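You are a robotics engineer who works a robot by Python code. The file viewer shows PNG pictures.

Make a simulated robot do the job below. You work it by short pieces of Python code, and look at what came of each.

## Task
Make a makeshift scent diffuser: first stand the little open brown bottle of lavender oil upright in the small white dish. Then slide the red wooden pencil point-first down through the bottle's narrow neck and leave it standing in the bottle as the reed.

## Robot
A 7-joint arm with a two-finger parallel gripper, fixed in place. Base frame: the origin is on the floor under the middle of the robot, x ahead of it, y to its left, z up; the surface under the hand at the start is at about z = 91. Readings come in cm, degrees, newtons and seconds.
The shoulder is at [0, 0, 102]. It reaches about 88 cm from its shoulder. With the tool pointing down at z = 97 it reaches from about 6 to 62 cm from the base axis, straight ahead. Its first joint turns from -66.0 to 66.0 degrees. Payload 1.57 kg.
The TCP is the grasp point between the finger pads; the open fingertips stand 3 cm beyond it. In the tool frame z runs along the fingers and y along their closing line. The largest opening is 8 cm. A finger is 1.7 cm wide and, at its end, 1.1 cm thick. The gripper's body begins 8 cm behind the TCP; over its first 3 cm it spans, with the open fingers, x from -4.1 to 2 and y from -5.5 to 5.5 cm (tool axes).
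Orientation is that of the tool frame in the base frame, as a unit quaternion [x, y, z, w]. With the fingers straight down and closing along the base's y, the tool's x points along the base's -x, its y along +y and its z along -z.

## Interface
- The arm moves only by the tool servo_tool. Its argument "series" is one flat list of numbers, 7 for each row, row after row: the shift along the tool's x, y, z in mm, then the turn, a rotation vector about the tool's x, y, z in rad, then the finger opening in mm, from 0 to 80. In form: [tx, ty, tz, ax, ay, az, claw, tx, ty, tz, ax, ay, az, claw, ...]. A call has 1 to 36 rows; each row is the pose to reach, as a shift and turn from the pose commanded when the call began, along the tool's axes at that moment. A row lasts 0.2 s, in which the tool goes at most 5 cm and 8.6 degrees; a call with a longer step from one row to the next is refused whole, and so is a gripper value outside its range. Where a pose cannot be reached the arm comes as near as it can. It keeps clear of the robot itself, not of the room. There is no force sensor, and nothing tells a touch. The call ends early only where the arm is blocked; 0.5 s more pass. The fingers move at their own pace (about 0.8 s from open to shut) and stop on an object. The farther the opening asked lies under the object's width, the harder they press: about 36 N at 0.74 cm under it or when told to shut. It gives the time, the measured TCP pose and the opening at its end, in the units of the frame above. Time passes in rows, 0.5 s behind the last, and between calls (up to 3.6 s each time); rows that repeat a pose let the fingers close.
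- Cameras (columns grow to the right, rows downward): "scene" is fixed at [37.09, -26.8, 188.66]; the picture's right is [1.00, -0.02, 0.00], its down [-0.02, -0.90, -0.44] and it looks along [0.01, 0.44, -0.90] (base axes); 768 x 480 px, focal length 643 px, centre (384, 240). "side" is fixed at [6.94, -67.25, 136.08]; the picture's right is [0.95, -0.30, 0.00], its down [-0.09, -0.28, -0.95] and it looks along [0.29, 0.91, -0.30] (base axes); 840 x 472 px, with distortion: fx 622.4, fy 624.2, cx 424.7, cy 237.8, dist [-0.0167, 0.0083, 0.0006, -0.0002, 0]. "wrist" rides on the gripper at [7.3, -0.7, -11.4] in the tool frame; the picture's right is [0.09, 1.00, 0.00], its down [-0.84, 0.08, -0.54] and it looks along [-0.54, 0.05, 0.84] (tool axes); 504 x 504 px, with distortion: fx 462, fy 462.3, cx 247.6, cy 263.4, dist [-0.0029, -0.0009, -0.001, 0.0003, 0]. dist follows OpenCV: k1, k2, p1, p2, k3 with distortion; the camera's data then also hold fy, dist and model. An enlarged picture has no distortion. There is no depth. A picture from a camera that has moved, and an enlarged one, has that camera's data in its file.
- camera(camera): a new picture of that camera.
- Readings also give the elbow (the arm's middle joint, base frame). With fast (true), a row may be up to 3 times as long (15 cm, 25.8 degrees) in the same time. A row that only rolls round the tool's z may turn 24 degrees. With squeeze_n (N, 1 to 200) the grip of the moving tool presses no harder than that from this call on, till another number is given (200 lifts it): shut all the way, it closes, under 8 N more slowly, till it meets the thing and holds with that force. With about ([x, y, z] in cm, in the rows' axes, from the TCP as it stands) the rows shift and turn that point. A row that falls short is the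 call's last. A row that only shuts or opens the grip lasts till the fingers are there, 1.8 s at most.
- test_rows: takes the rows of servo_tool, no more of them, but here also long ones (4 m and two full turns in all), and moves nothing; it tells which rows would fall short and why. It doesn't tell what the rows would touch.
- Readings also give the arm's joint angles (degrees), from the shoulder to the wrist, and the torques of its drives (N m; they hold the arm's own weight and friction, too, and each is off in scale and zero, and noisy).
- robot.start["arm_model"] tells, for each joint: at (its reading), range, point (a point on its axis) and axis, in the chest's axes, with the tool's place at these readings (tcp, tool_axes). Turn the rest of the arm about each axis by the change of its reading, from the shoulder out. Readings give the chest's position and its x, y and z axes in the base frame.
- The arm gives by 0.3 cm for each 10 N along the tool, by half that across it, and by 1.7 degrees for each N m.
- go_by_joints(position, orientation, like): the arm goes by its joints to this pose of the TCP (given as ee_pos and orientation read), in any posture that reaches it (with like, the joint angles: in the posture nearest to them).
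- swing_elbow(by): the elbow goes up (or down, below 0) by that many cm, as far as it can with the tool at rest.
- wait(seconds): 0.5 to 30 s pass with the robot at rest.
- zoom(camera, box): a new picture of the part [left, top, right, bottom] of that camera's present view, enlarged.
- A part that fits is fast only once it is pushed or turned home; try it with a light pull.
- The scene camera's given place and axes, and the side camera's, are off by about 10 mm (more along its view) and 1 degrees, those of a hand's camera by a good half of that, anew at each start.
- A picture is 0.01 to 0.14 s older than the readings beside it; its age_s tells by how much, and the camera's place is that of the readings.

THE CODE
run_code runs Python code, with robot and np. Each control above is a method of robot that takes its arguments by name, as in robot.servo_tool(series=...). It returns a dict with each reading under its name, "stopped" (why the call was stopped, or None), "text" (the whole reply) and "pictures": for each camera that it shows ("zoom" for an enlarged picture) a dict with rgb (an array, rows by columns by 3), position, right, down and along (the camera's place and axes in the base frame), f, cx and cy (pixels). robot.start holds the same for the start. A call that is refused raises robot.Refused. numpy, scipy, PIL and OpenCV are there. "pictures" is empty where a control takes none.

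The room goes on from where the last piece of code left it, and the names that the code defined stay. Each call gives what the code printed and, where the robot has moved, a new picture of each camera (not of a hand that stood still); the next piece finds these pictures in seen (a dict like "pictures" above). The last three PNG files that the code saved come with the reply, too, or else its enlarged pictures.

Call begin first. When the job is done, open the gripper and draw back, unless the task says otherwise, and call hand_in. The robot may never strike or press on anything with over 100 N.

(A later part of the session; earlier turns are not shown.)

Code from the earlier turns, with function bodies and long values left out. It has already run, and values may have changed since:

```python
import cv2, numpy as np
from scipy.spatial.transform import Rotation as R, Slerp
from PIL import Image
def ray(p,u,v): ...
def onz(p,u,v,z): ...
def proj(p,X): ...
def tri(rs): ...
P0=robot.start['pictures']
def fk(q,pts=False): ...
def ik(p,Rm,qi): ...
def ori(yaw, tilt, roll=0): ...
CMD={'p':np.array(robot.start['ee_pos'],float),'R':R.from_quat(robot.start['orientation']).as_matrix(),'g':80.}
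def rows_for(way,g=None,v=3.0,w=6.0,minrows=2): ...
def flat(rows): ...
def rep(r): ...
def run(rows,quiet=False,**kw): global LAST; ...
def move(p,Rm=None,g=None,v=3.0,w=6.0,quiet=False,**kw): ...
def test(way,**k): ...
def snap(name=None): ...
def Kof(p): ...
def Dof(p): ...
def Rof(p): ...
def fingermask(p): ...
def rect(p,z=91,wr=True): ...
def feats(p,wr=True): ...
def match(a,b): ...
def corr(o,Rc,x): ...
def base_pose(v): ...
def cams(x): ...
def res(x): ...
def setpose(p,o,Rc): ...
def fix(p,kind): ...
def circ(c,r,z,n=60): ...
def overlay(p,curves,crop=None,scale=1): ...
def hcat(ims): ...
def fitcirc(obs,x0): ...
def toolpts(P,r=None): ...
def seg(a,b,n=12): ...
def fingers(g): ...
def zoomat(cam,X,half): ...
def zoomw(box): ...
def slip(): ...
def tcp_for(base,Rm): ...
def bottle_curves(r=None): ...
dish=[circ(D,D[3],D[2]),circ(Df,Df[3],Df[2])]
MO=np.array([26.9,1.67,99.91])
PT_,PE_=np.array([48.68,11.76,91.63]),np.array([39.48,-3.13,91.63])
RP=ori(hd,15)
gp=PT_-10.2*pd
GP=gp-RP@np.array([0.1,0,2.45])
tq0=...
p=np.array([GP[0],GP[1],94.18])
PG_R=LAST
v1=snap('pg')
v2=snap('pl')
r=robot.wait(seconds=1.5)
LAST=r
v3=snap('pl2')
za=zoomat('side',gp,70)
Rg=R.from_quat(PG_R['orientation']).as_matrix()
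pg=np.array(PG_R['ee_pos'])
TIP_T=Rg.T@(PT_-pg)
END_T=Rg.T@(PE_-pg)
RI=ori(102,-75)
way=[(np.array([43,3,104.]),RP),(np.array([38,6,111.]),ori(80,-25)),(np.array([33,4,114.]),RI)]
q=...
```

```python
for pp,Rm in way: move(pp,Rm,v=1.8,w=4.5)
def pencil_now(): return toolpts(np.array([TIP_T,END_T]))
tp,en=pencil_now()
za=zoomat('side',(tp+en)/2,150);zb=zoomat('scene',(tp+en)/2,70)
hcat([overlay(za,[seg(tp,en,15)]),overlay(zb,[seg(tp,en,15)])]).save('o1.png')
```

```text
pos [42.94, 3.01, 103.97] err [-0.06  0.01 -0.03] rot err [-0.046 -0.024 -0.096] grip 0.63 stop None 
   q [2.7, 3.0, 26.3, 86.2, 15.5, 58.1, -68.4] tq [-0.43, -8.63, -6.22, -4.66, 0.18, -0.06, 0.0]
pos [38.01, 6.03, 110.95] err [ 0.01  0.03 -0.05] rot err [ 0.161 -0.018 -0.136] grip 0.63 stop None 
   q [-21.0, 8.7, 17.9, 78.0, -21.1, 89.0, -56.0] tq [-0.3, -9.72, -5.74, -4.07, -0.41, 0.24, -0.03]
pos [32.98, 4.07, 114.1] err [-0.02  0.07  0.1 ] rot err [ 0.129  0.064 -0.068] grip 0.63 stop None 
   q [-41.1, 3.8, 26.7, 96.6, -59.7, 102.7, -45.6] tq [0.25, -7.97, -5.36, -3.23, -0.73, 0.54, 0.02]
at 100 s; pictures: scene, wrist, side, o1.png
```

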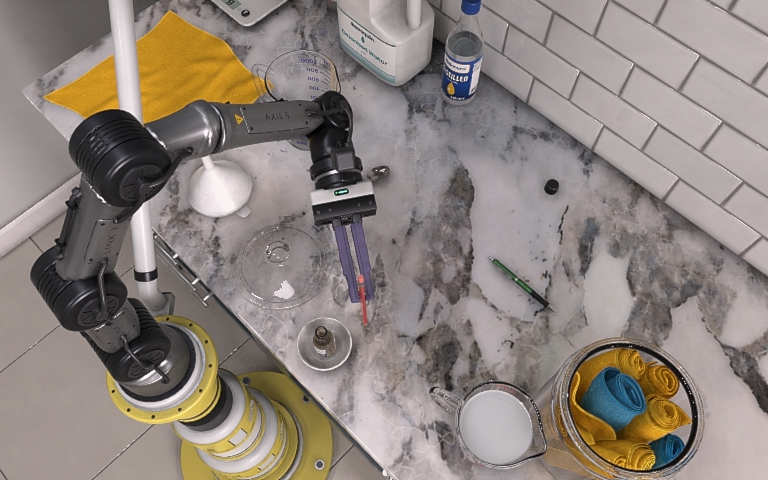

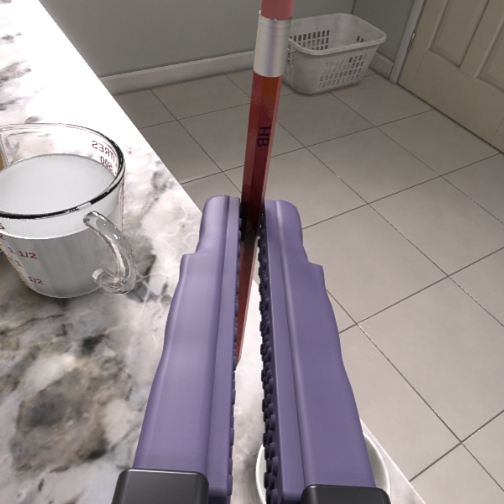

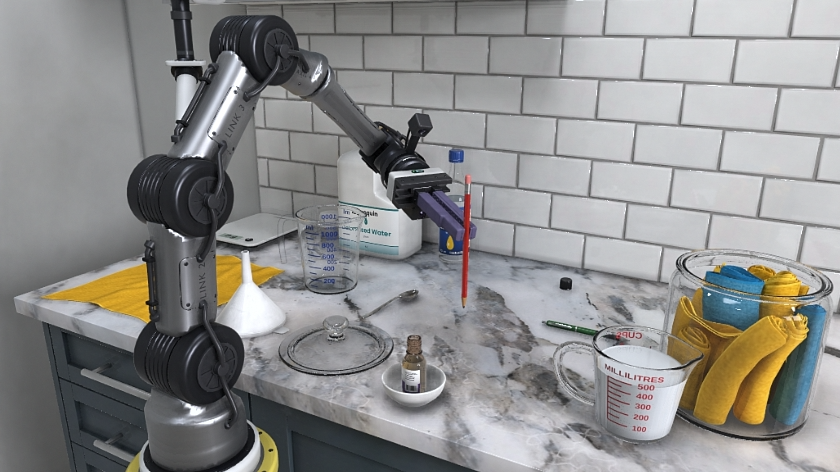

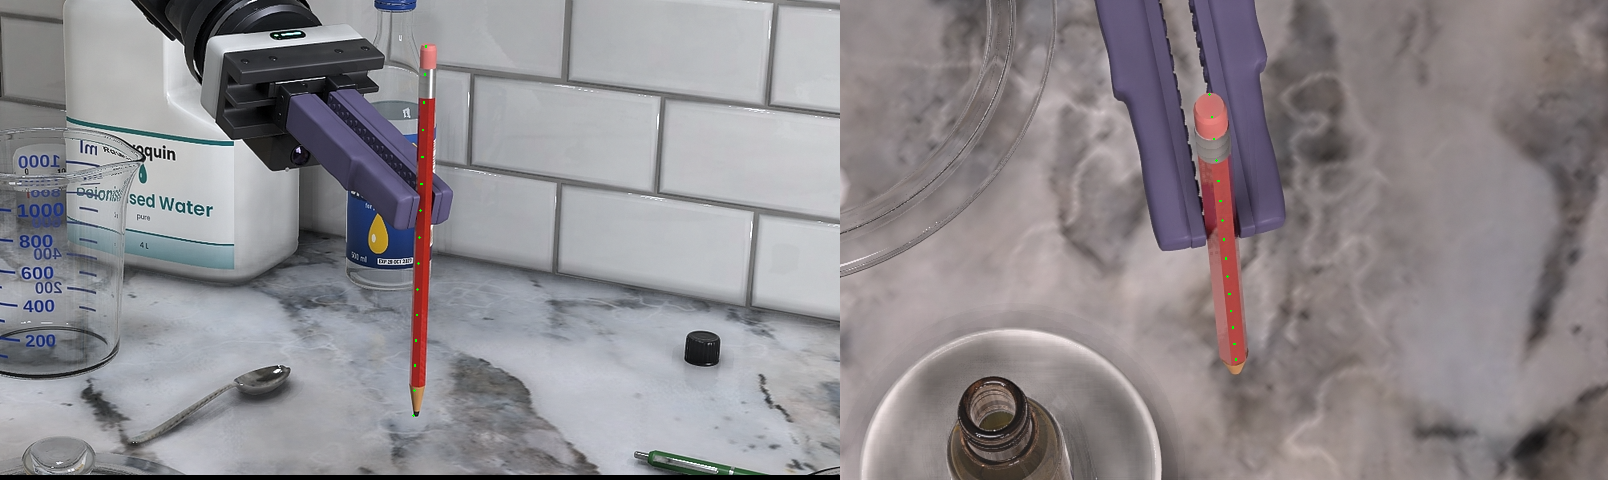

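```python
def tcp_tip(t,Rm=None):
    Rm=RI if Rm is None else Rm;return np.array(t)-Rm@TIP_T
test([(tcp_tip(MO+[0,0,3]),RI),(tcp_tip(MO+[0,0,-7.6]),RI)])
move(tcp_tip(MO+[0,0,3]),RI,v=1.2)
move(tcp_tip(MO+[0,0,0.9]),RI,v=0.6)
tp,en=pencil_now();print(tp,en)
za=zoomat('side',MO+[0,0,1],70);zb=zoomat('scene',MO+[0,0,7],64);zc=zoomat('side',MO+[0,0,9],150)
A=Image.fromarray(za['rgb']).crop((320,120,520,360)).resize((800,960),Image.BICUBIC)
B=Image.fromarray(zb['rgb']).crop((284,0,484,480)).resize((400,960),Image.BICUBIC)
hcat([A,B]).save('o1.png');Image.fromarray(zc['rgb']).save('o2.png')
```

```text
every row is in reach
pos [26.18, 4.2, 113.72] err [-0.185  0.084 -0.028] rot err [ 0.129  0.064 -0.068] grip 0.63 stop None 
   q [-48.9, -3.8, 28.9, 105.1, -53.3, 106.0, -39.5] tq [-0.37, -6.28, -4.88, -3.23, -0.57, 0.74, -0.02]
pos [26.39, 4.11, 111.53] err [ 0.025 -0.006 -0.118] rot err [ 0.015  0.067 -0.18 ] grip 0.63 stop None 
   q [-48.7, -2.7, 30.8, 105.8, -52.6, 103.7, -36.5] tq [-0.1, -5.91, -4.79, -2.81, -0.52, 0.66, 0.03]
[ 26.904   1.665 100.691] [ 26.926   1.65  118.194]
at 104 s; pictures: scene, wrist, side, o1.png, o2.png
```

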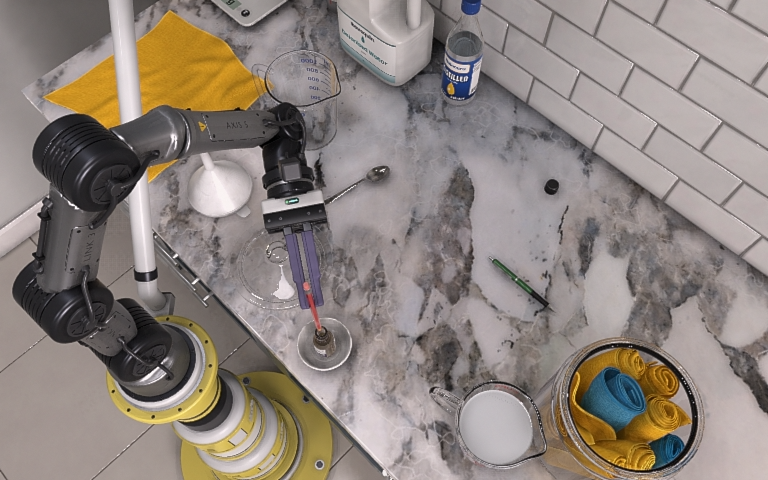

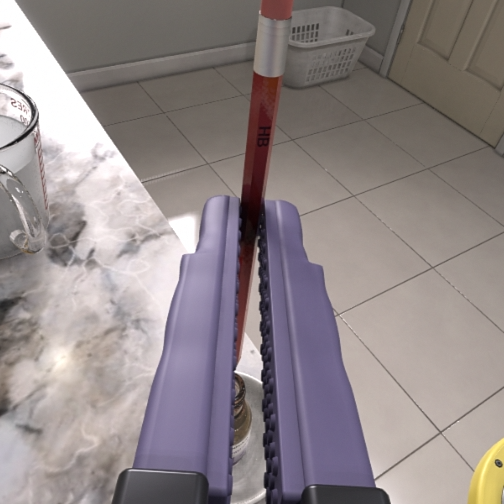

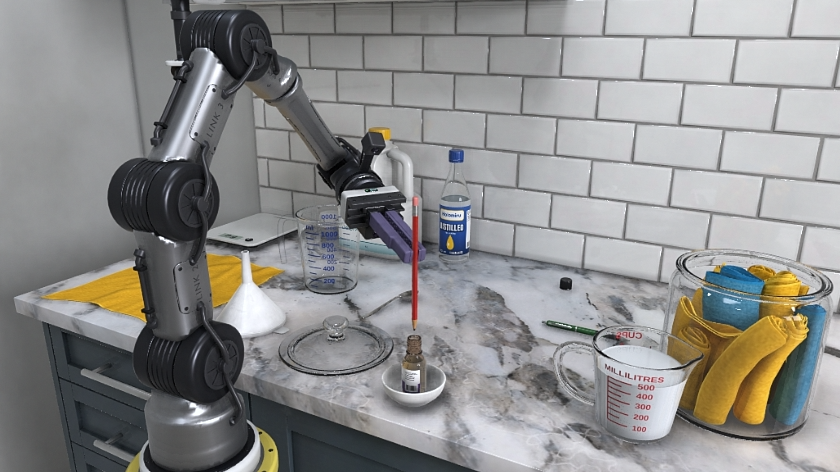

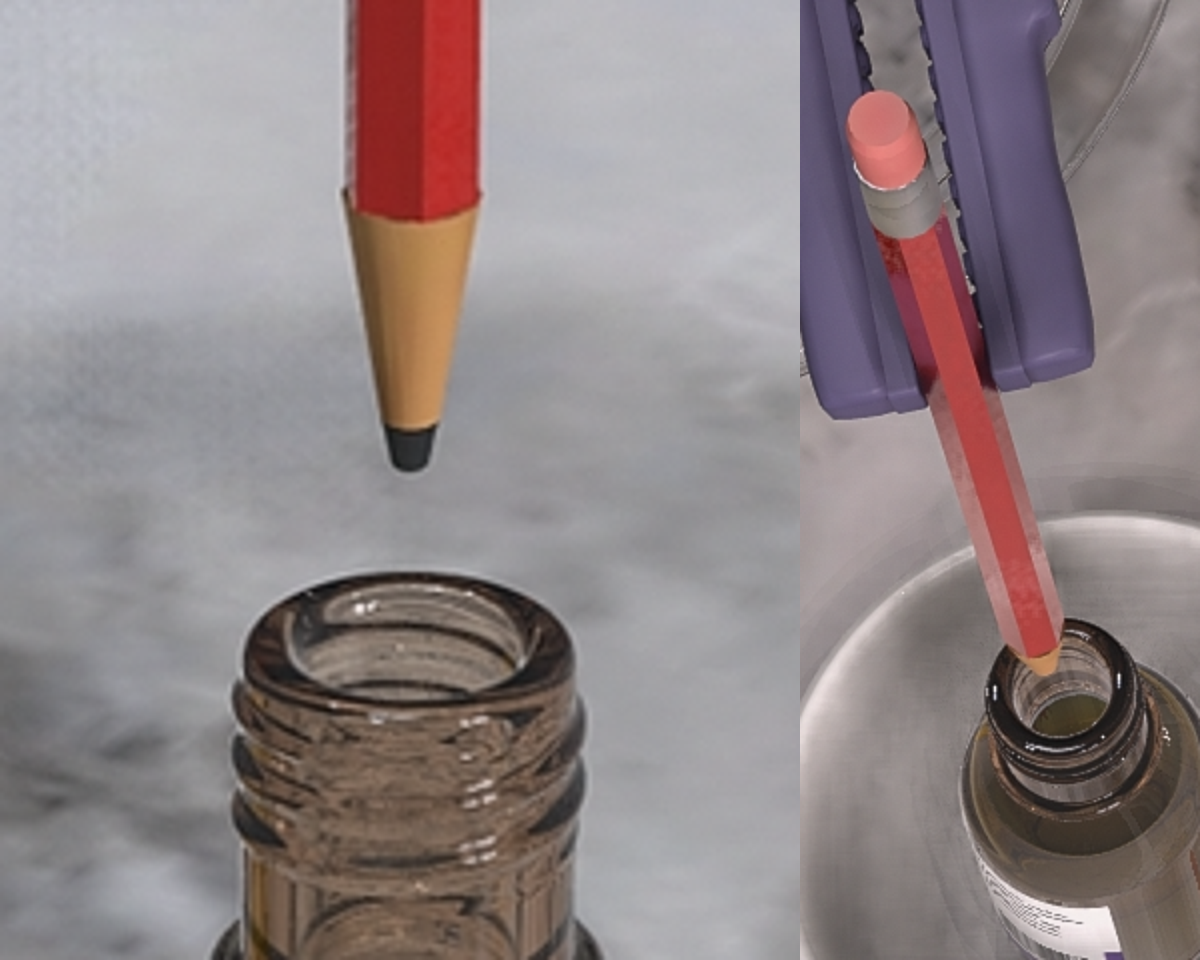

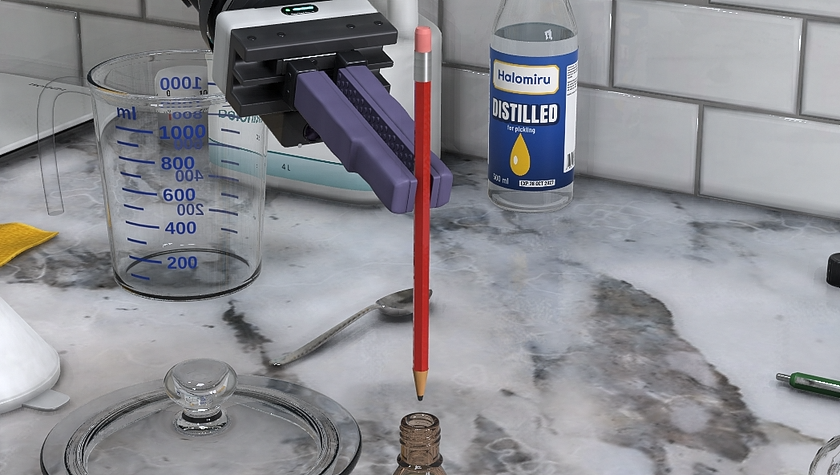

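```python
fa=lambda u,v: ray(za,320+u/4-.375,120+v/4-.375)
fb=lambda u,v: ray(zb,284+(u-800)/2-.25,v/2-.25)
m,e1=tri([fa(410,640),fb(1063,684)]);c,e2=tri([fa(413,195),fb(1035.5,636)]);t,e3=tri([ray(zc,423,30),fb(879,119)])
print('mouth',m,e1,'cone base',c,e2,'top',t,e3)
ax=(t-c)/np.linalg.norm(t-c);print('lean deg',np.degrees(ax[:2]),'offset',(c-m)[:2])
o,d=fa(409,465);s=np.dot(c[:2]-o[:2],d[:2])/np.dot(d[:2],d[:2]);print('tip',o+s*d)
```

```text
mouth [26.934  1.547 99.945] [0.017, 0.017] cone base [ 26.866   1.247 102.702] [0.034, 0.034] top [ 26.887   1.361 118.485] [0.008, 0.008]
lean deg [0.079 0.415] offset [-0.068 -0.3  ]
tip [ 26.821   1.26  101.136]
at 104 s; pictures: none, as the robot has not moved
```

```python
AIM=MO+np.array([0.08,0.22,0])
move(tcp_tip(AIM+[0,0,0.6]),RI,v=0.2)
move(tcp_tip(AIM+[0,0,-0.7]),RI,v=0.3)
def look(name='o1.png'):
    global za,zb
    za=zoomat('side',MO+[0,0,-2],70);zb=zoomat('scene',MO+[0,0,2],64)
    A=Image.fromarray(za['rgb']).crop((320,0,520,475)).resize((400,950),Image.BICUBIC)
    B=Image.fromarray(zb['rgb']).crop((314,160,474,380)).resize((640,880),Image.BICUBIC)
    im=hcat([A,B]);im.save(name);return im
look()
```

```text
pos [26.38, 4.41, 111.27] err [-0.065  0.074 -0.078] rot err [ 0.129  0.064 -0.068] grip 0.63 stop None 
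   q [-48.9, -2.2, 30.9, 105.4, -52.4, 103.6, -36.1] tq [-0.63, -6.19, -4.89, -3.28, -0.54, 0.76, 0.01]
pos [26.33, 4.36, 110.17] err [-0.115  0.024  0.122] rot err [ 0.015  0.067 -0.18 ] grip 0.63 stop None 
   q [-48.9, -1.4, 32.1, 105.8, -52.0, 102.2, -34.3] tq [-0.23, -6.26, -4.86, -2.88, -0.52, 0.69, 0.02]
at 107 s; pictures: scene, wrist, side, o1.png
```

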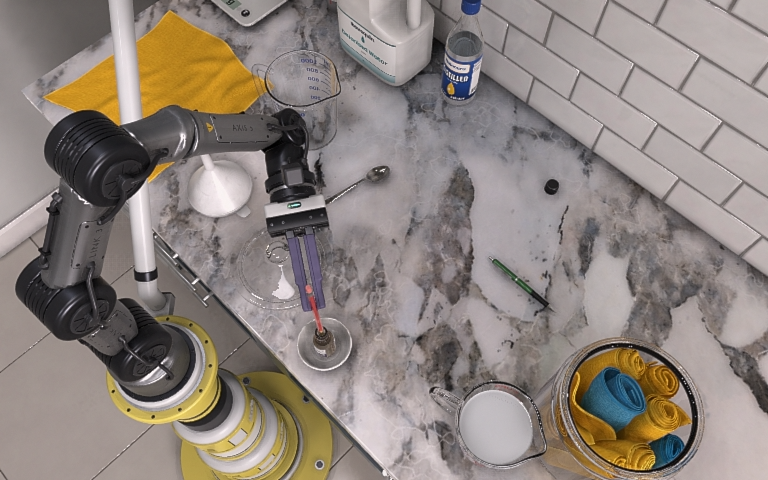

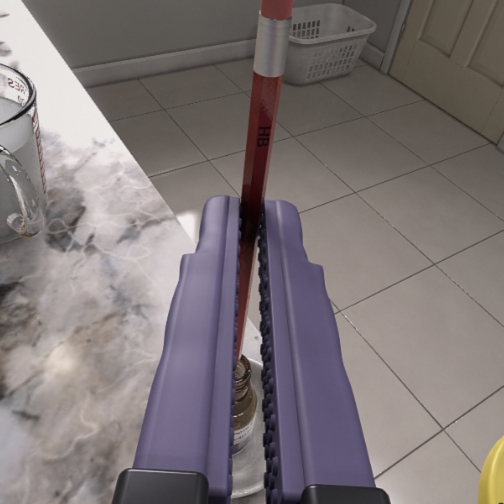

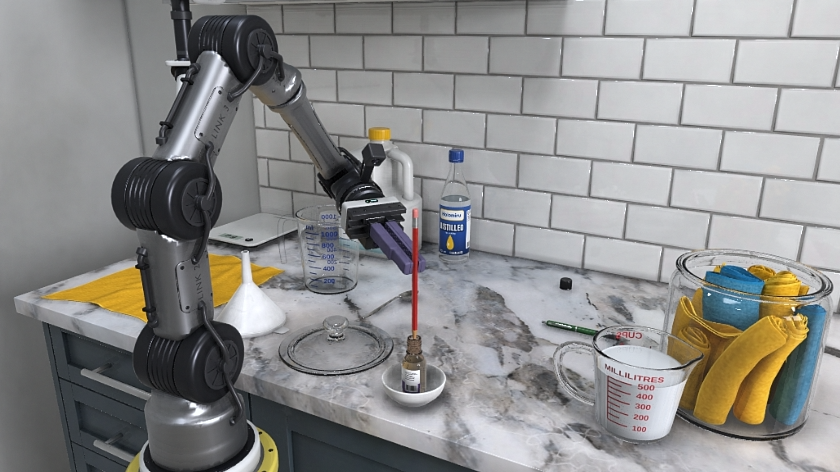

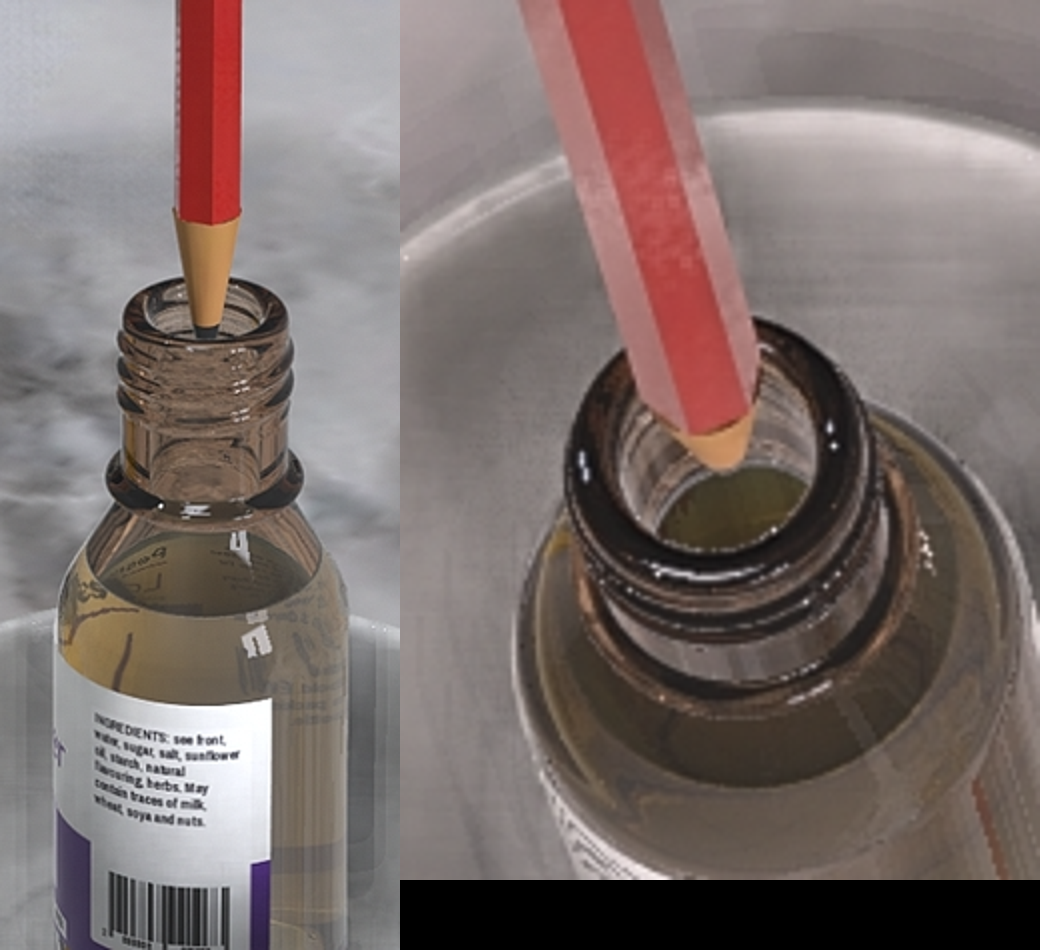

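```python
AIM[0]-=0.06
move(tcp_tip(AIM+[0,0,-2.4]),RI,v=0.3)
i1=look()
move(tcp_tip(AIM+[0,0,-4.2]),RI,v=0.3)
i2=look()
hcat([i1,i2]).resize((1560,712),Image.LANCZOS).save('o1.png')
```

```text
pos [26.33, 4.37, 108.36] err [-0.055  0.034  0.012] rot err [0.075 0.108 0.003] grip 0.63 stop None 
   q [-49.0, -0.4, 33.7, 106.2, -51.4, 100.4, -31.8] tq [-0.54, -6.68, -5.06, -2.67, -0.47, 0.75, 0.02]
pos [26.4, 4.41, 106.52] err [ 0.015  0.074 -0.028] rot err [0.075 0.108 0.003] grip 0.63 stop None 
   q [-49.0, 1.0, 35.3, 106.3, -51.0, 98.4, -29.3] tq [-0.23, -6.5, -4.93, -2.68, -0.47, 0.72, 0.02]
at 111 s; pictures: scene, wrist, side, o1.png
```

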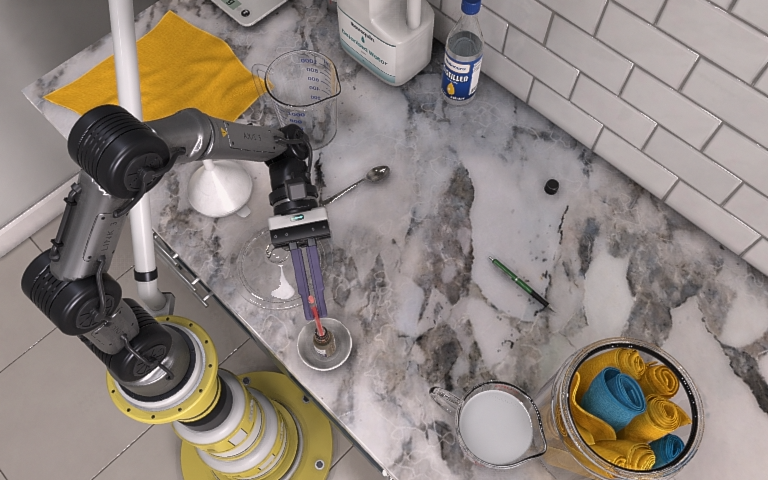

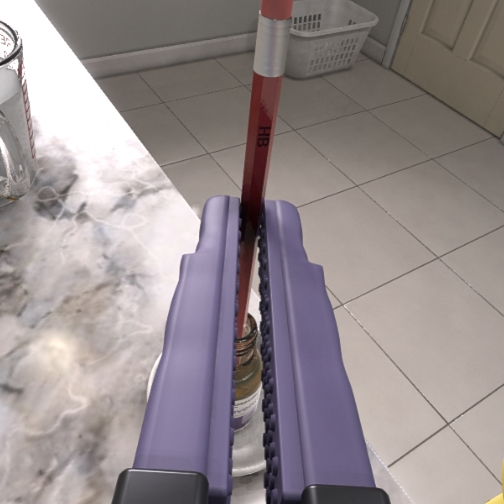

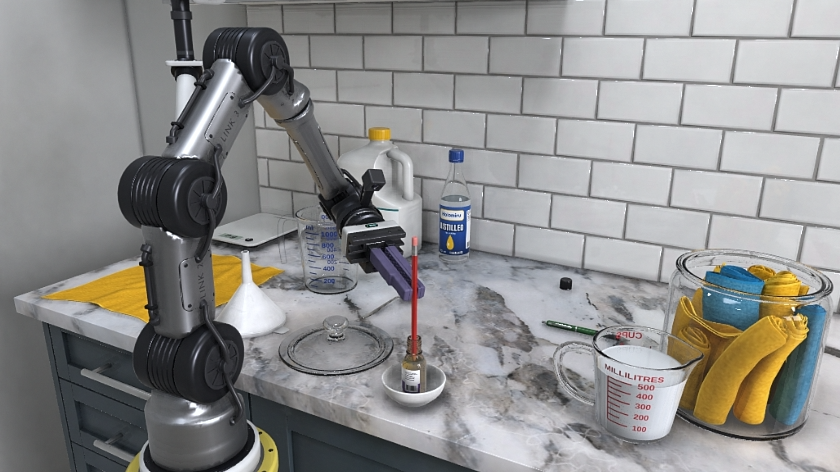

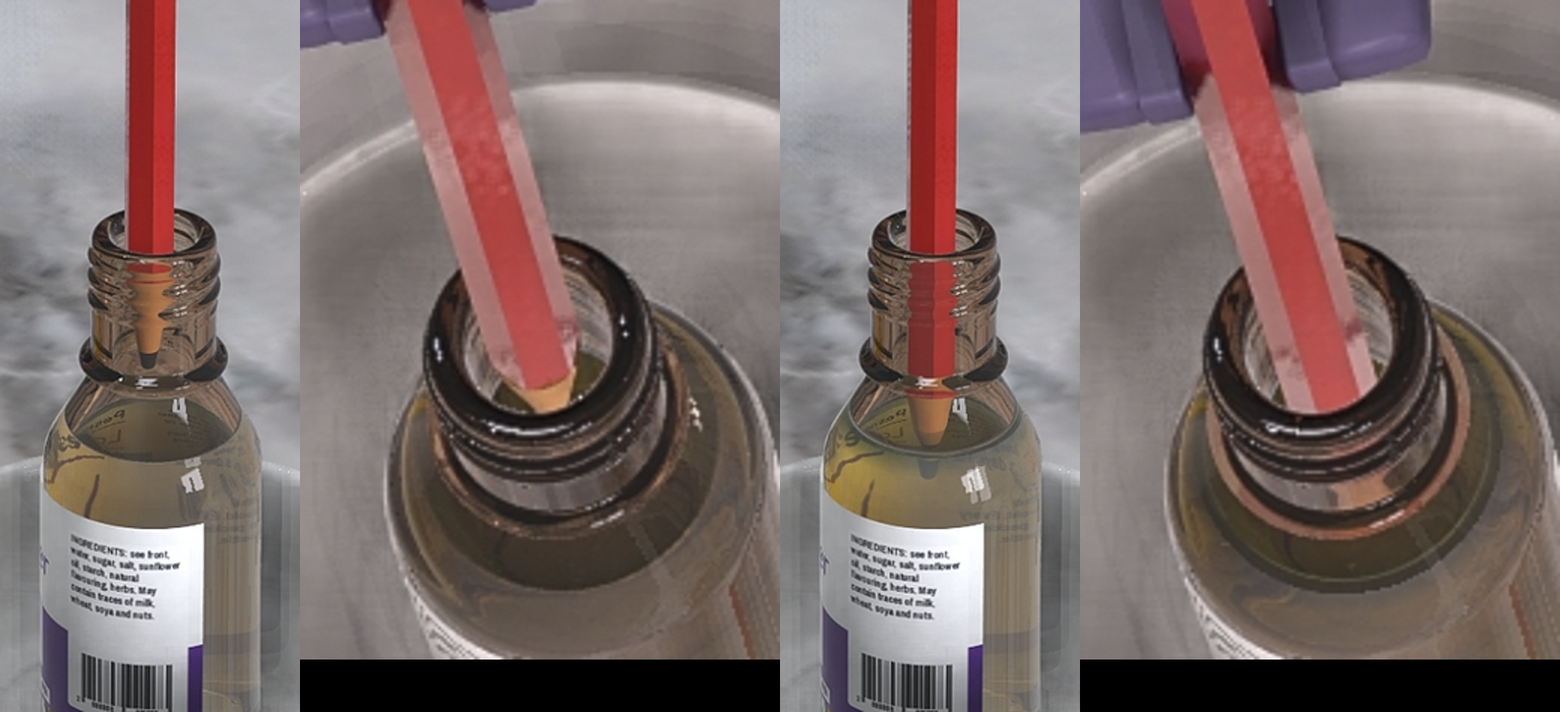

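```python
move(tcp_tip(AIM+[0,0,-7.1]),RI,v=0.35)
for d in [7.3,7.45,7.6,7.72,7.84,7.96,8.08]:
    r=move(tcp_tip(AIM+[0,0,-d]),RI,v=0.2,quiet=True)
    tq=np.array(r['joint torques'])
    if d==7.3: tq0=tq
    dd=tq-tq0
    print(d,r['ee_pos'],round(r['ee_pos'][2]-CMD['p'][2],2),tq,'d',dd[1:6])
    if dd[4]>0.2 or dd[5]<-0.2: break
look()
```

```text
pos [26.24, 4.35, 103.74] err [-0.145  0.014  0.092] rot err [-0.039  0.111 -0.109] grip 0.63 stop None 
   q [-49.0, 3.5, 37.9, 106.2, -50.6, 95.3, -25.5] tq [-0.33, -7.2, -4.93, -2.56, -0.43, 0.78, 0.01]
7.3 [26.43, 4.3, 103.48] 0.03 [-0.25 -6.88 -4.86 -2.45 -0.42  0.75  0.04] d [0. 0. 0. 0. 0.]
7.45 [26.21, 4.35, 103.32] 0.02 [-0.3  -7.04 -5.   -2.35 -0.4   0.78  0.01] d [-0.16 -0.14  0.1   0.02  0.03]
7.6 [26.44, 4.4, 103.18] 0.03 [-0.24 -7.05 -4.94 -2.41 -0.42  0.75  0.01] d [-0.17 -0.08  0.04  0.    0.  ]
7.72 [26.36, 4.37, 103.19] 0.16 [-0.32 -7.01 -4.98 -2.31 -0.4   0.77  0.02] d [-0.13 -0.12  0.14  0.02  0.02]
7.84 [26.38, 4.36, 102.77] -0.14 [-0.35 -7.08 -5.02 -2.3  -0.4   0.77  0.01] d [-0.2  -0.16  0.15  0.02  0.02]
7.96 [26.27, 4.3, 102.94] 0.15 [-0.17 -7.07 -4.99 -2.4  -0.41  0.78  0.03] d [-0.19 -0.13  0.05  0.01  0.03]
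8.08 [26.38, 4.41, 102.66] -0.01 [-0.36 -6.78 -5.01 -2.26 -0.33  0.71  0.02] d [ 0.1  -0.15  0.19  0.09 -0.04]
at 117 s; pictures: scene, wrist, side, o1.png
```

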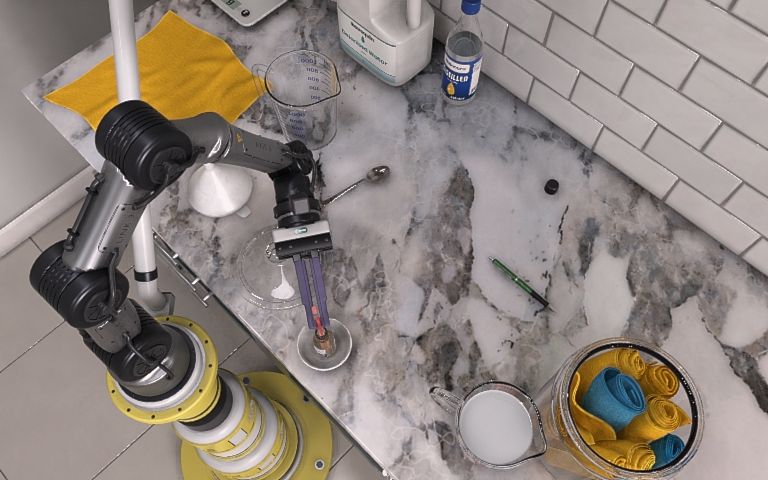

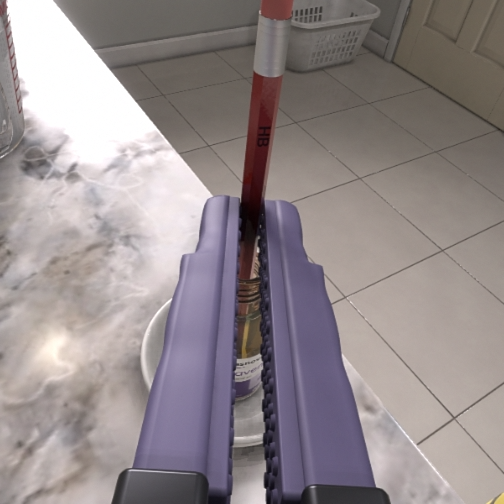

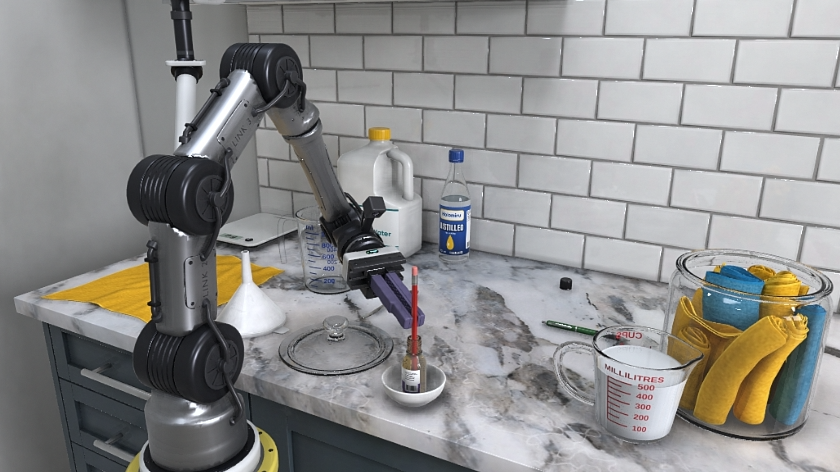

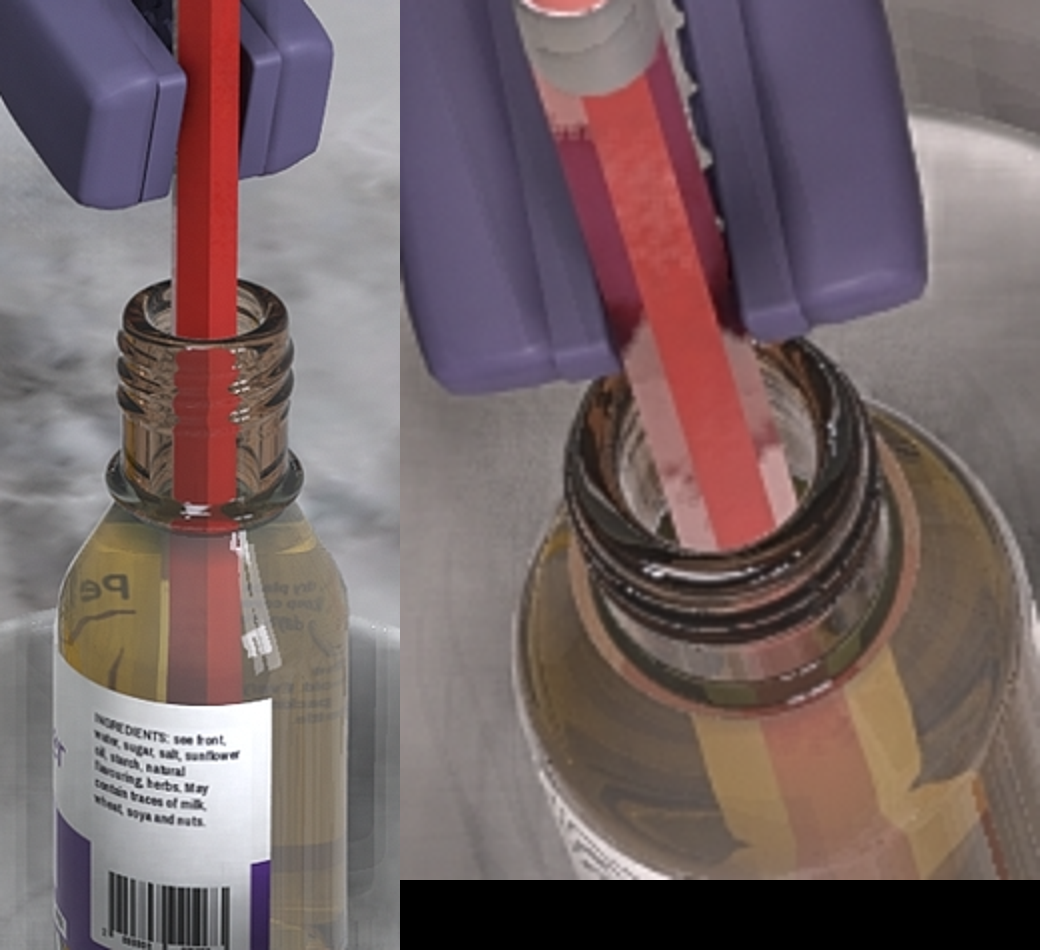

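```python
p=CMD['p'].copy()
run([(p,RI,g) for g in (4.,7.,10.,13.,17.,22.,28.,34.,40.,40.,40.)])
r=robot.wait(seconds=1.0);LAST=r
za=zoomat('side',MO+[0,0,1],150);zb=zoomat('scene',MO+[0,0,2],64)
hcat([Image.fromarray(za['rgb']),Image.fromarray(zb['rgb'])]).save('o1.png')
```

```text
pos [26.38, 4.41, 102.66] err [-0.005  0.074 -0.008] rot err [ 0.015  0.067 -0.18 ] grip 4.03 stop None 
   q [-49.0, 4.5, 38.8, 106.0, -50.5, 94.3, -24.2] tq [-0.34, -7.46, -4.99, -2.24, -0.41, 0.81, 0.0]
at 121 s; pictures: scene, wrist, side, o1.png
```

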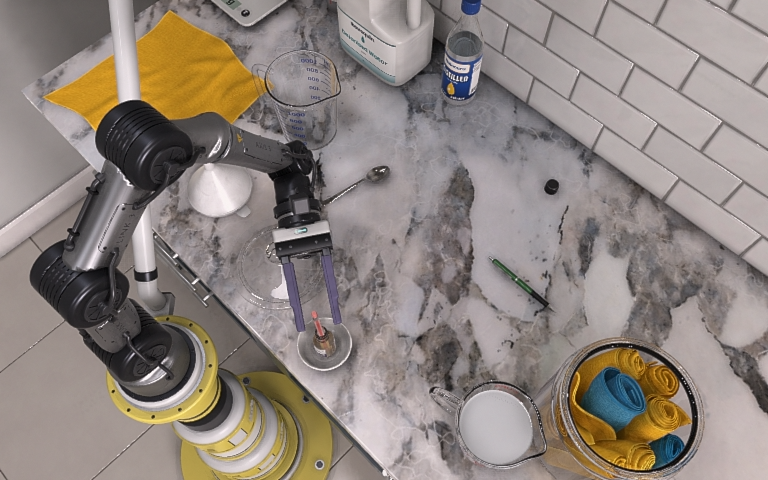

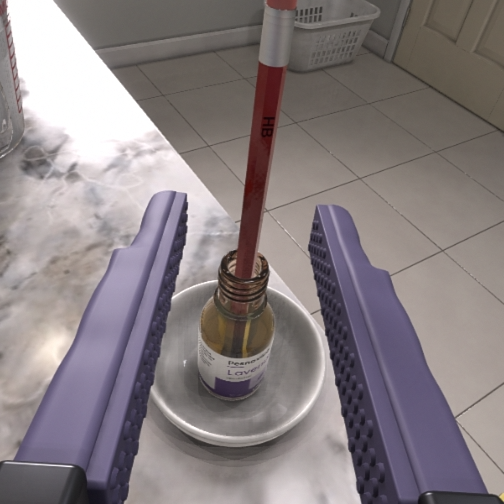

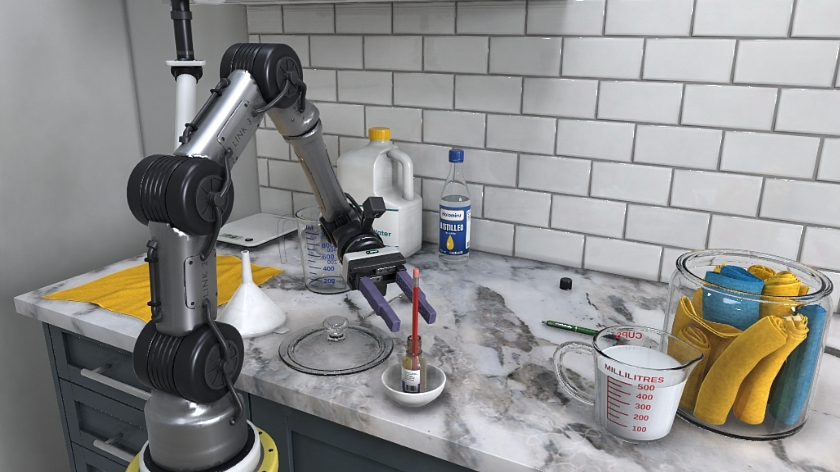

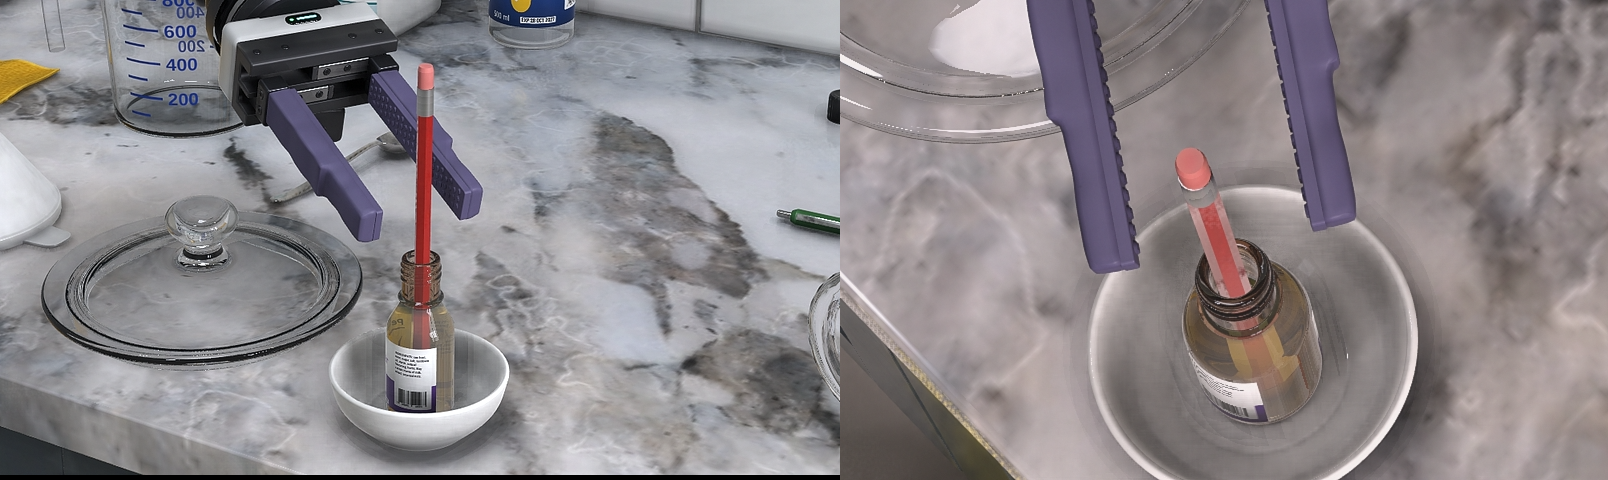

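```python
p=CMD['p'].copy()
p1=p-3.0*RI[:,2]+[0,0,2.5]
way=[(p1,RI),(np.array([p1[0],p1[1],116.]),ori(102,-68)),(np.array([33,15,120.]),ori(60,-15))]
test(way)
move(way[0][0],way[0][1],g=60,v=0.8)
move(way[1][0],way[1][1],g=80,v=1.5)
move(way[2][0],way[2][1],v=2,w=5)
r=robot.wait(seconds=3.0);LAST=r
za=zoomat('side',MO+[0,0,1],150);zb=zoomat('scene',MO+[0,0,2],80)
hcat([Image.fromarray(za['rgb']),overlay(zb,dish[:1])]).save('o1.png')
now=robot.camera(camera='scene')['pictures']['scene']['rgb'].astype(float)
dif=np.abs(cv2.GaussianBlur(now,(5,5),0)-cv2.GaussianBlur(P0['scene']['rgb'].astype(float),(5,5),0)).max(2)
Image.fromarray(np.clip(dif*4,0,255).astype(np.uint8)).save('o2.png')
```

```text
every row is in reach
pos [25.89, 7.24, 105.9] err [ 0.107  0.07  -0.044] rot err [ 0.015  0.067 -0.18 ] grip 6.05 stop None 
   q [-52.7, 4.4, 34.9, 103.1, -47.9, 100.3, -28.1] tq [0.15, -8.01, -5.24, -2.29, -0.54, 0.76, -0.03]
pos [25.69, 7.17, 116.01] err [-0.093 -0.     0.01 ] rot err [ 0.03   0.023 -0.064] grip 7.98 stop None 
   q [-51.7, -3.1, 24.1, 99.8, -48.7, 108.5, -44.1] tq [-0.69, -5.87, -4.89, -3.39, -0.71, 0.69, 0.04]
pos [32.91, 15.18, 119.94] err [-0.09  0.18 -0.06] rot err [ 0.078 -0.098 -0.089] grip 7.98 stop None 
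   q [-29.2, 9.9, 10.2, 66.4, -7.9, 106.4, -32.0] tq [-0.04, -8.56, -5.69, -4.26, -0.08, 0.25, 0.02]
at 133 s; pictures: scene, wrist, side, o1.png, o2.png
```

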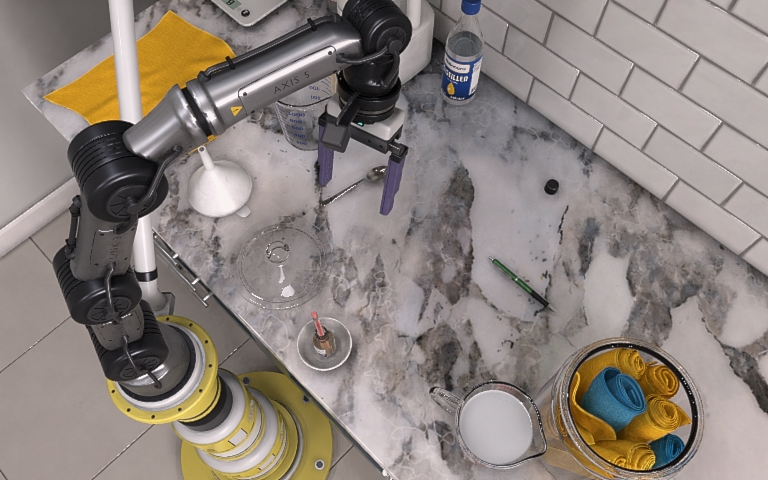

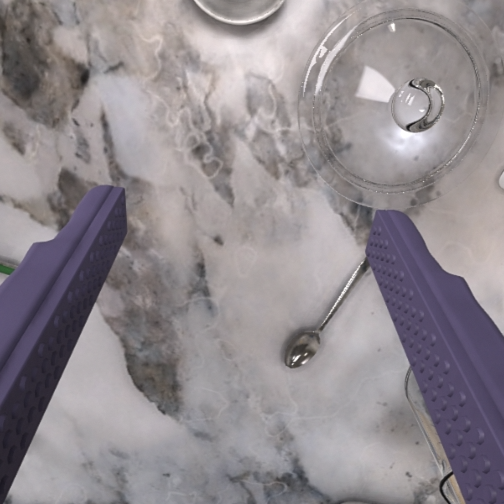

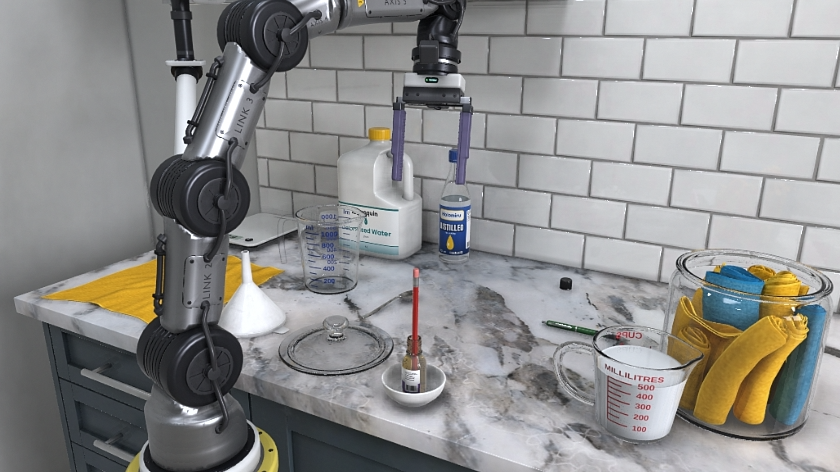

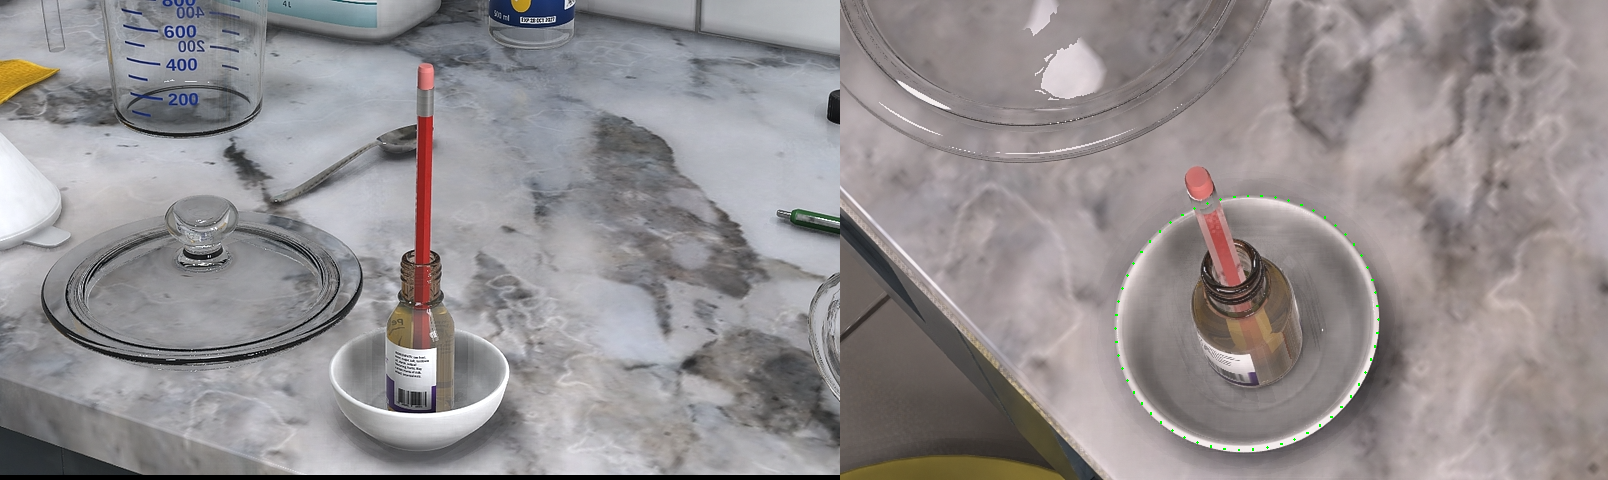

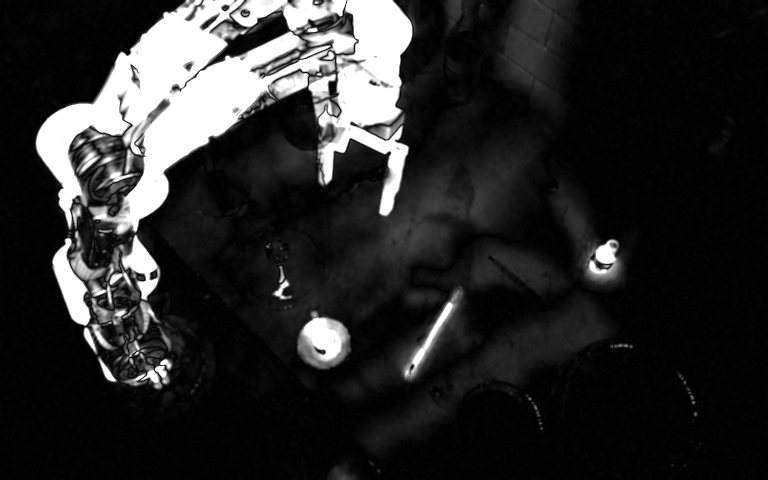

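Request:
hand_in()

```text
Handed in.
```

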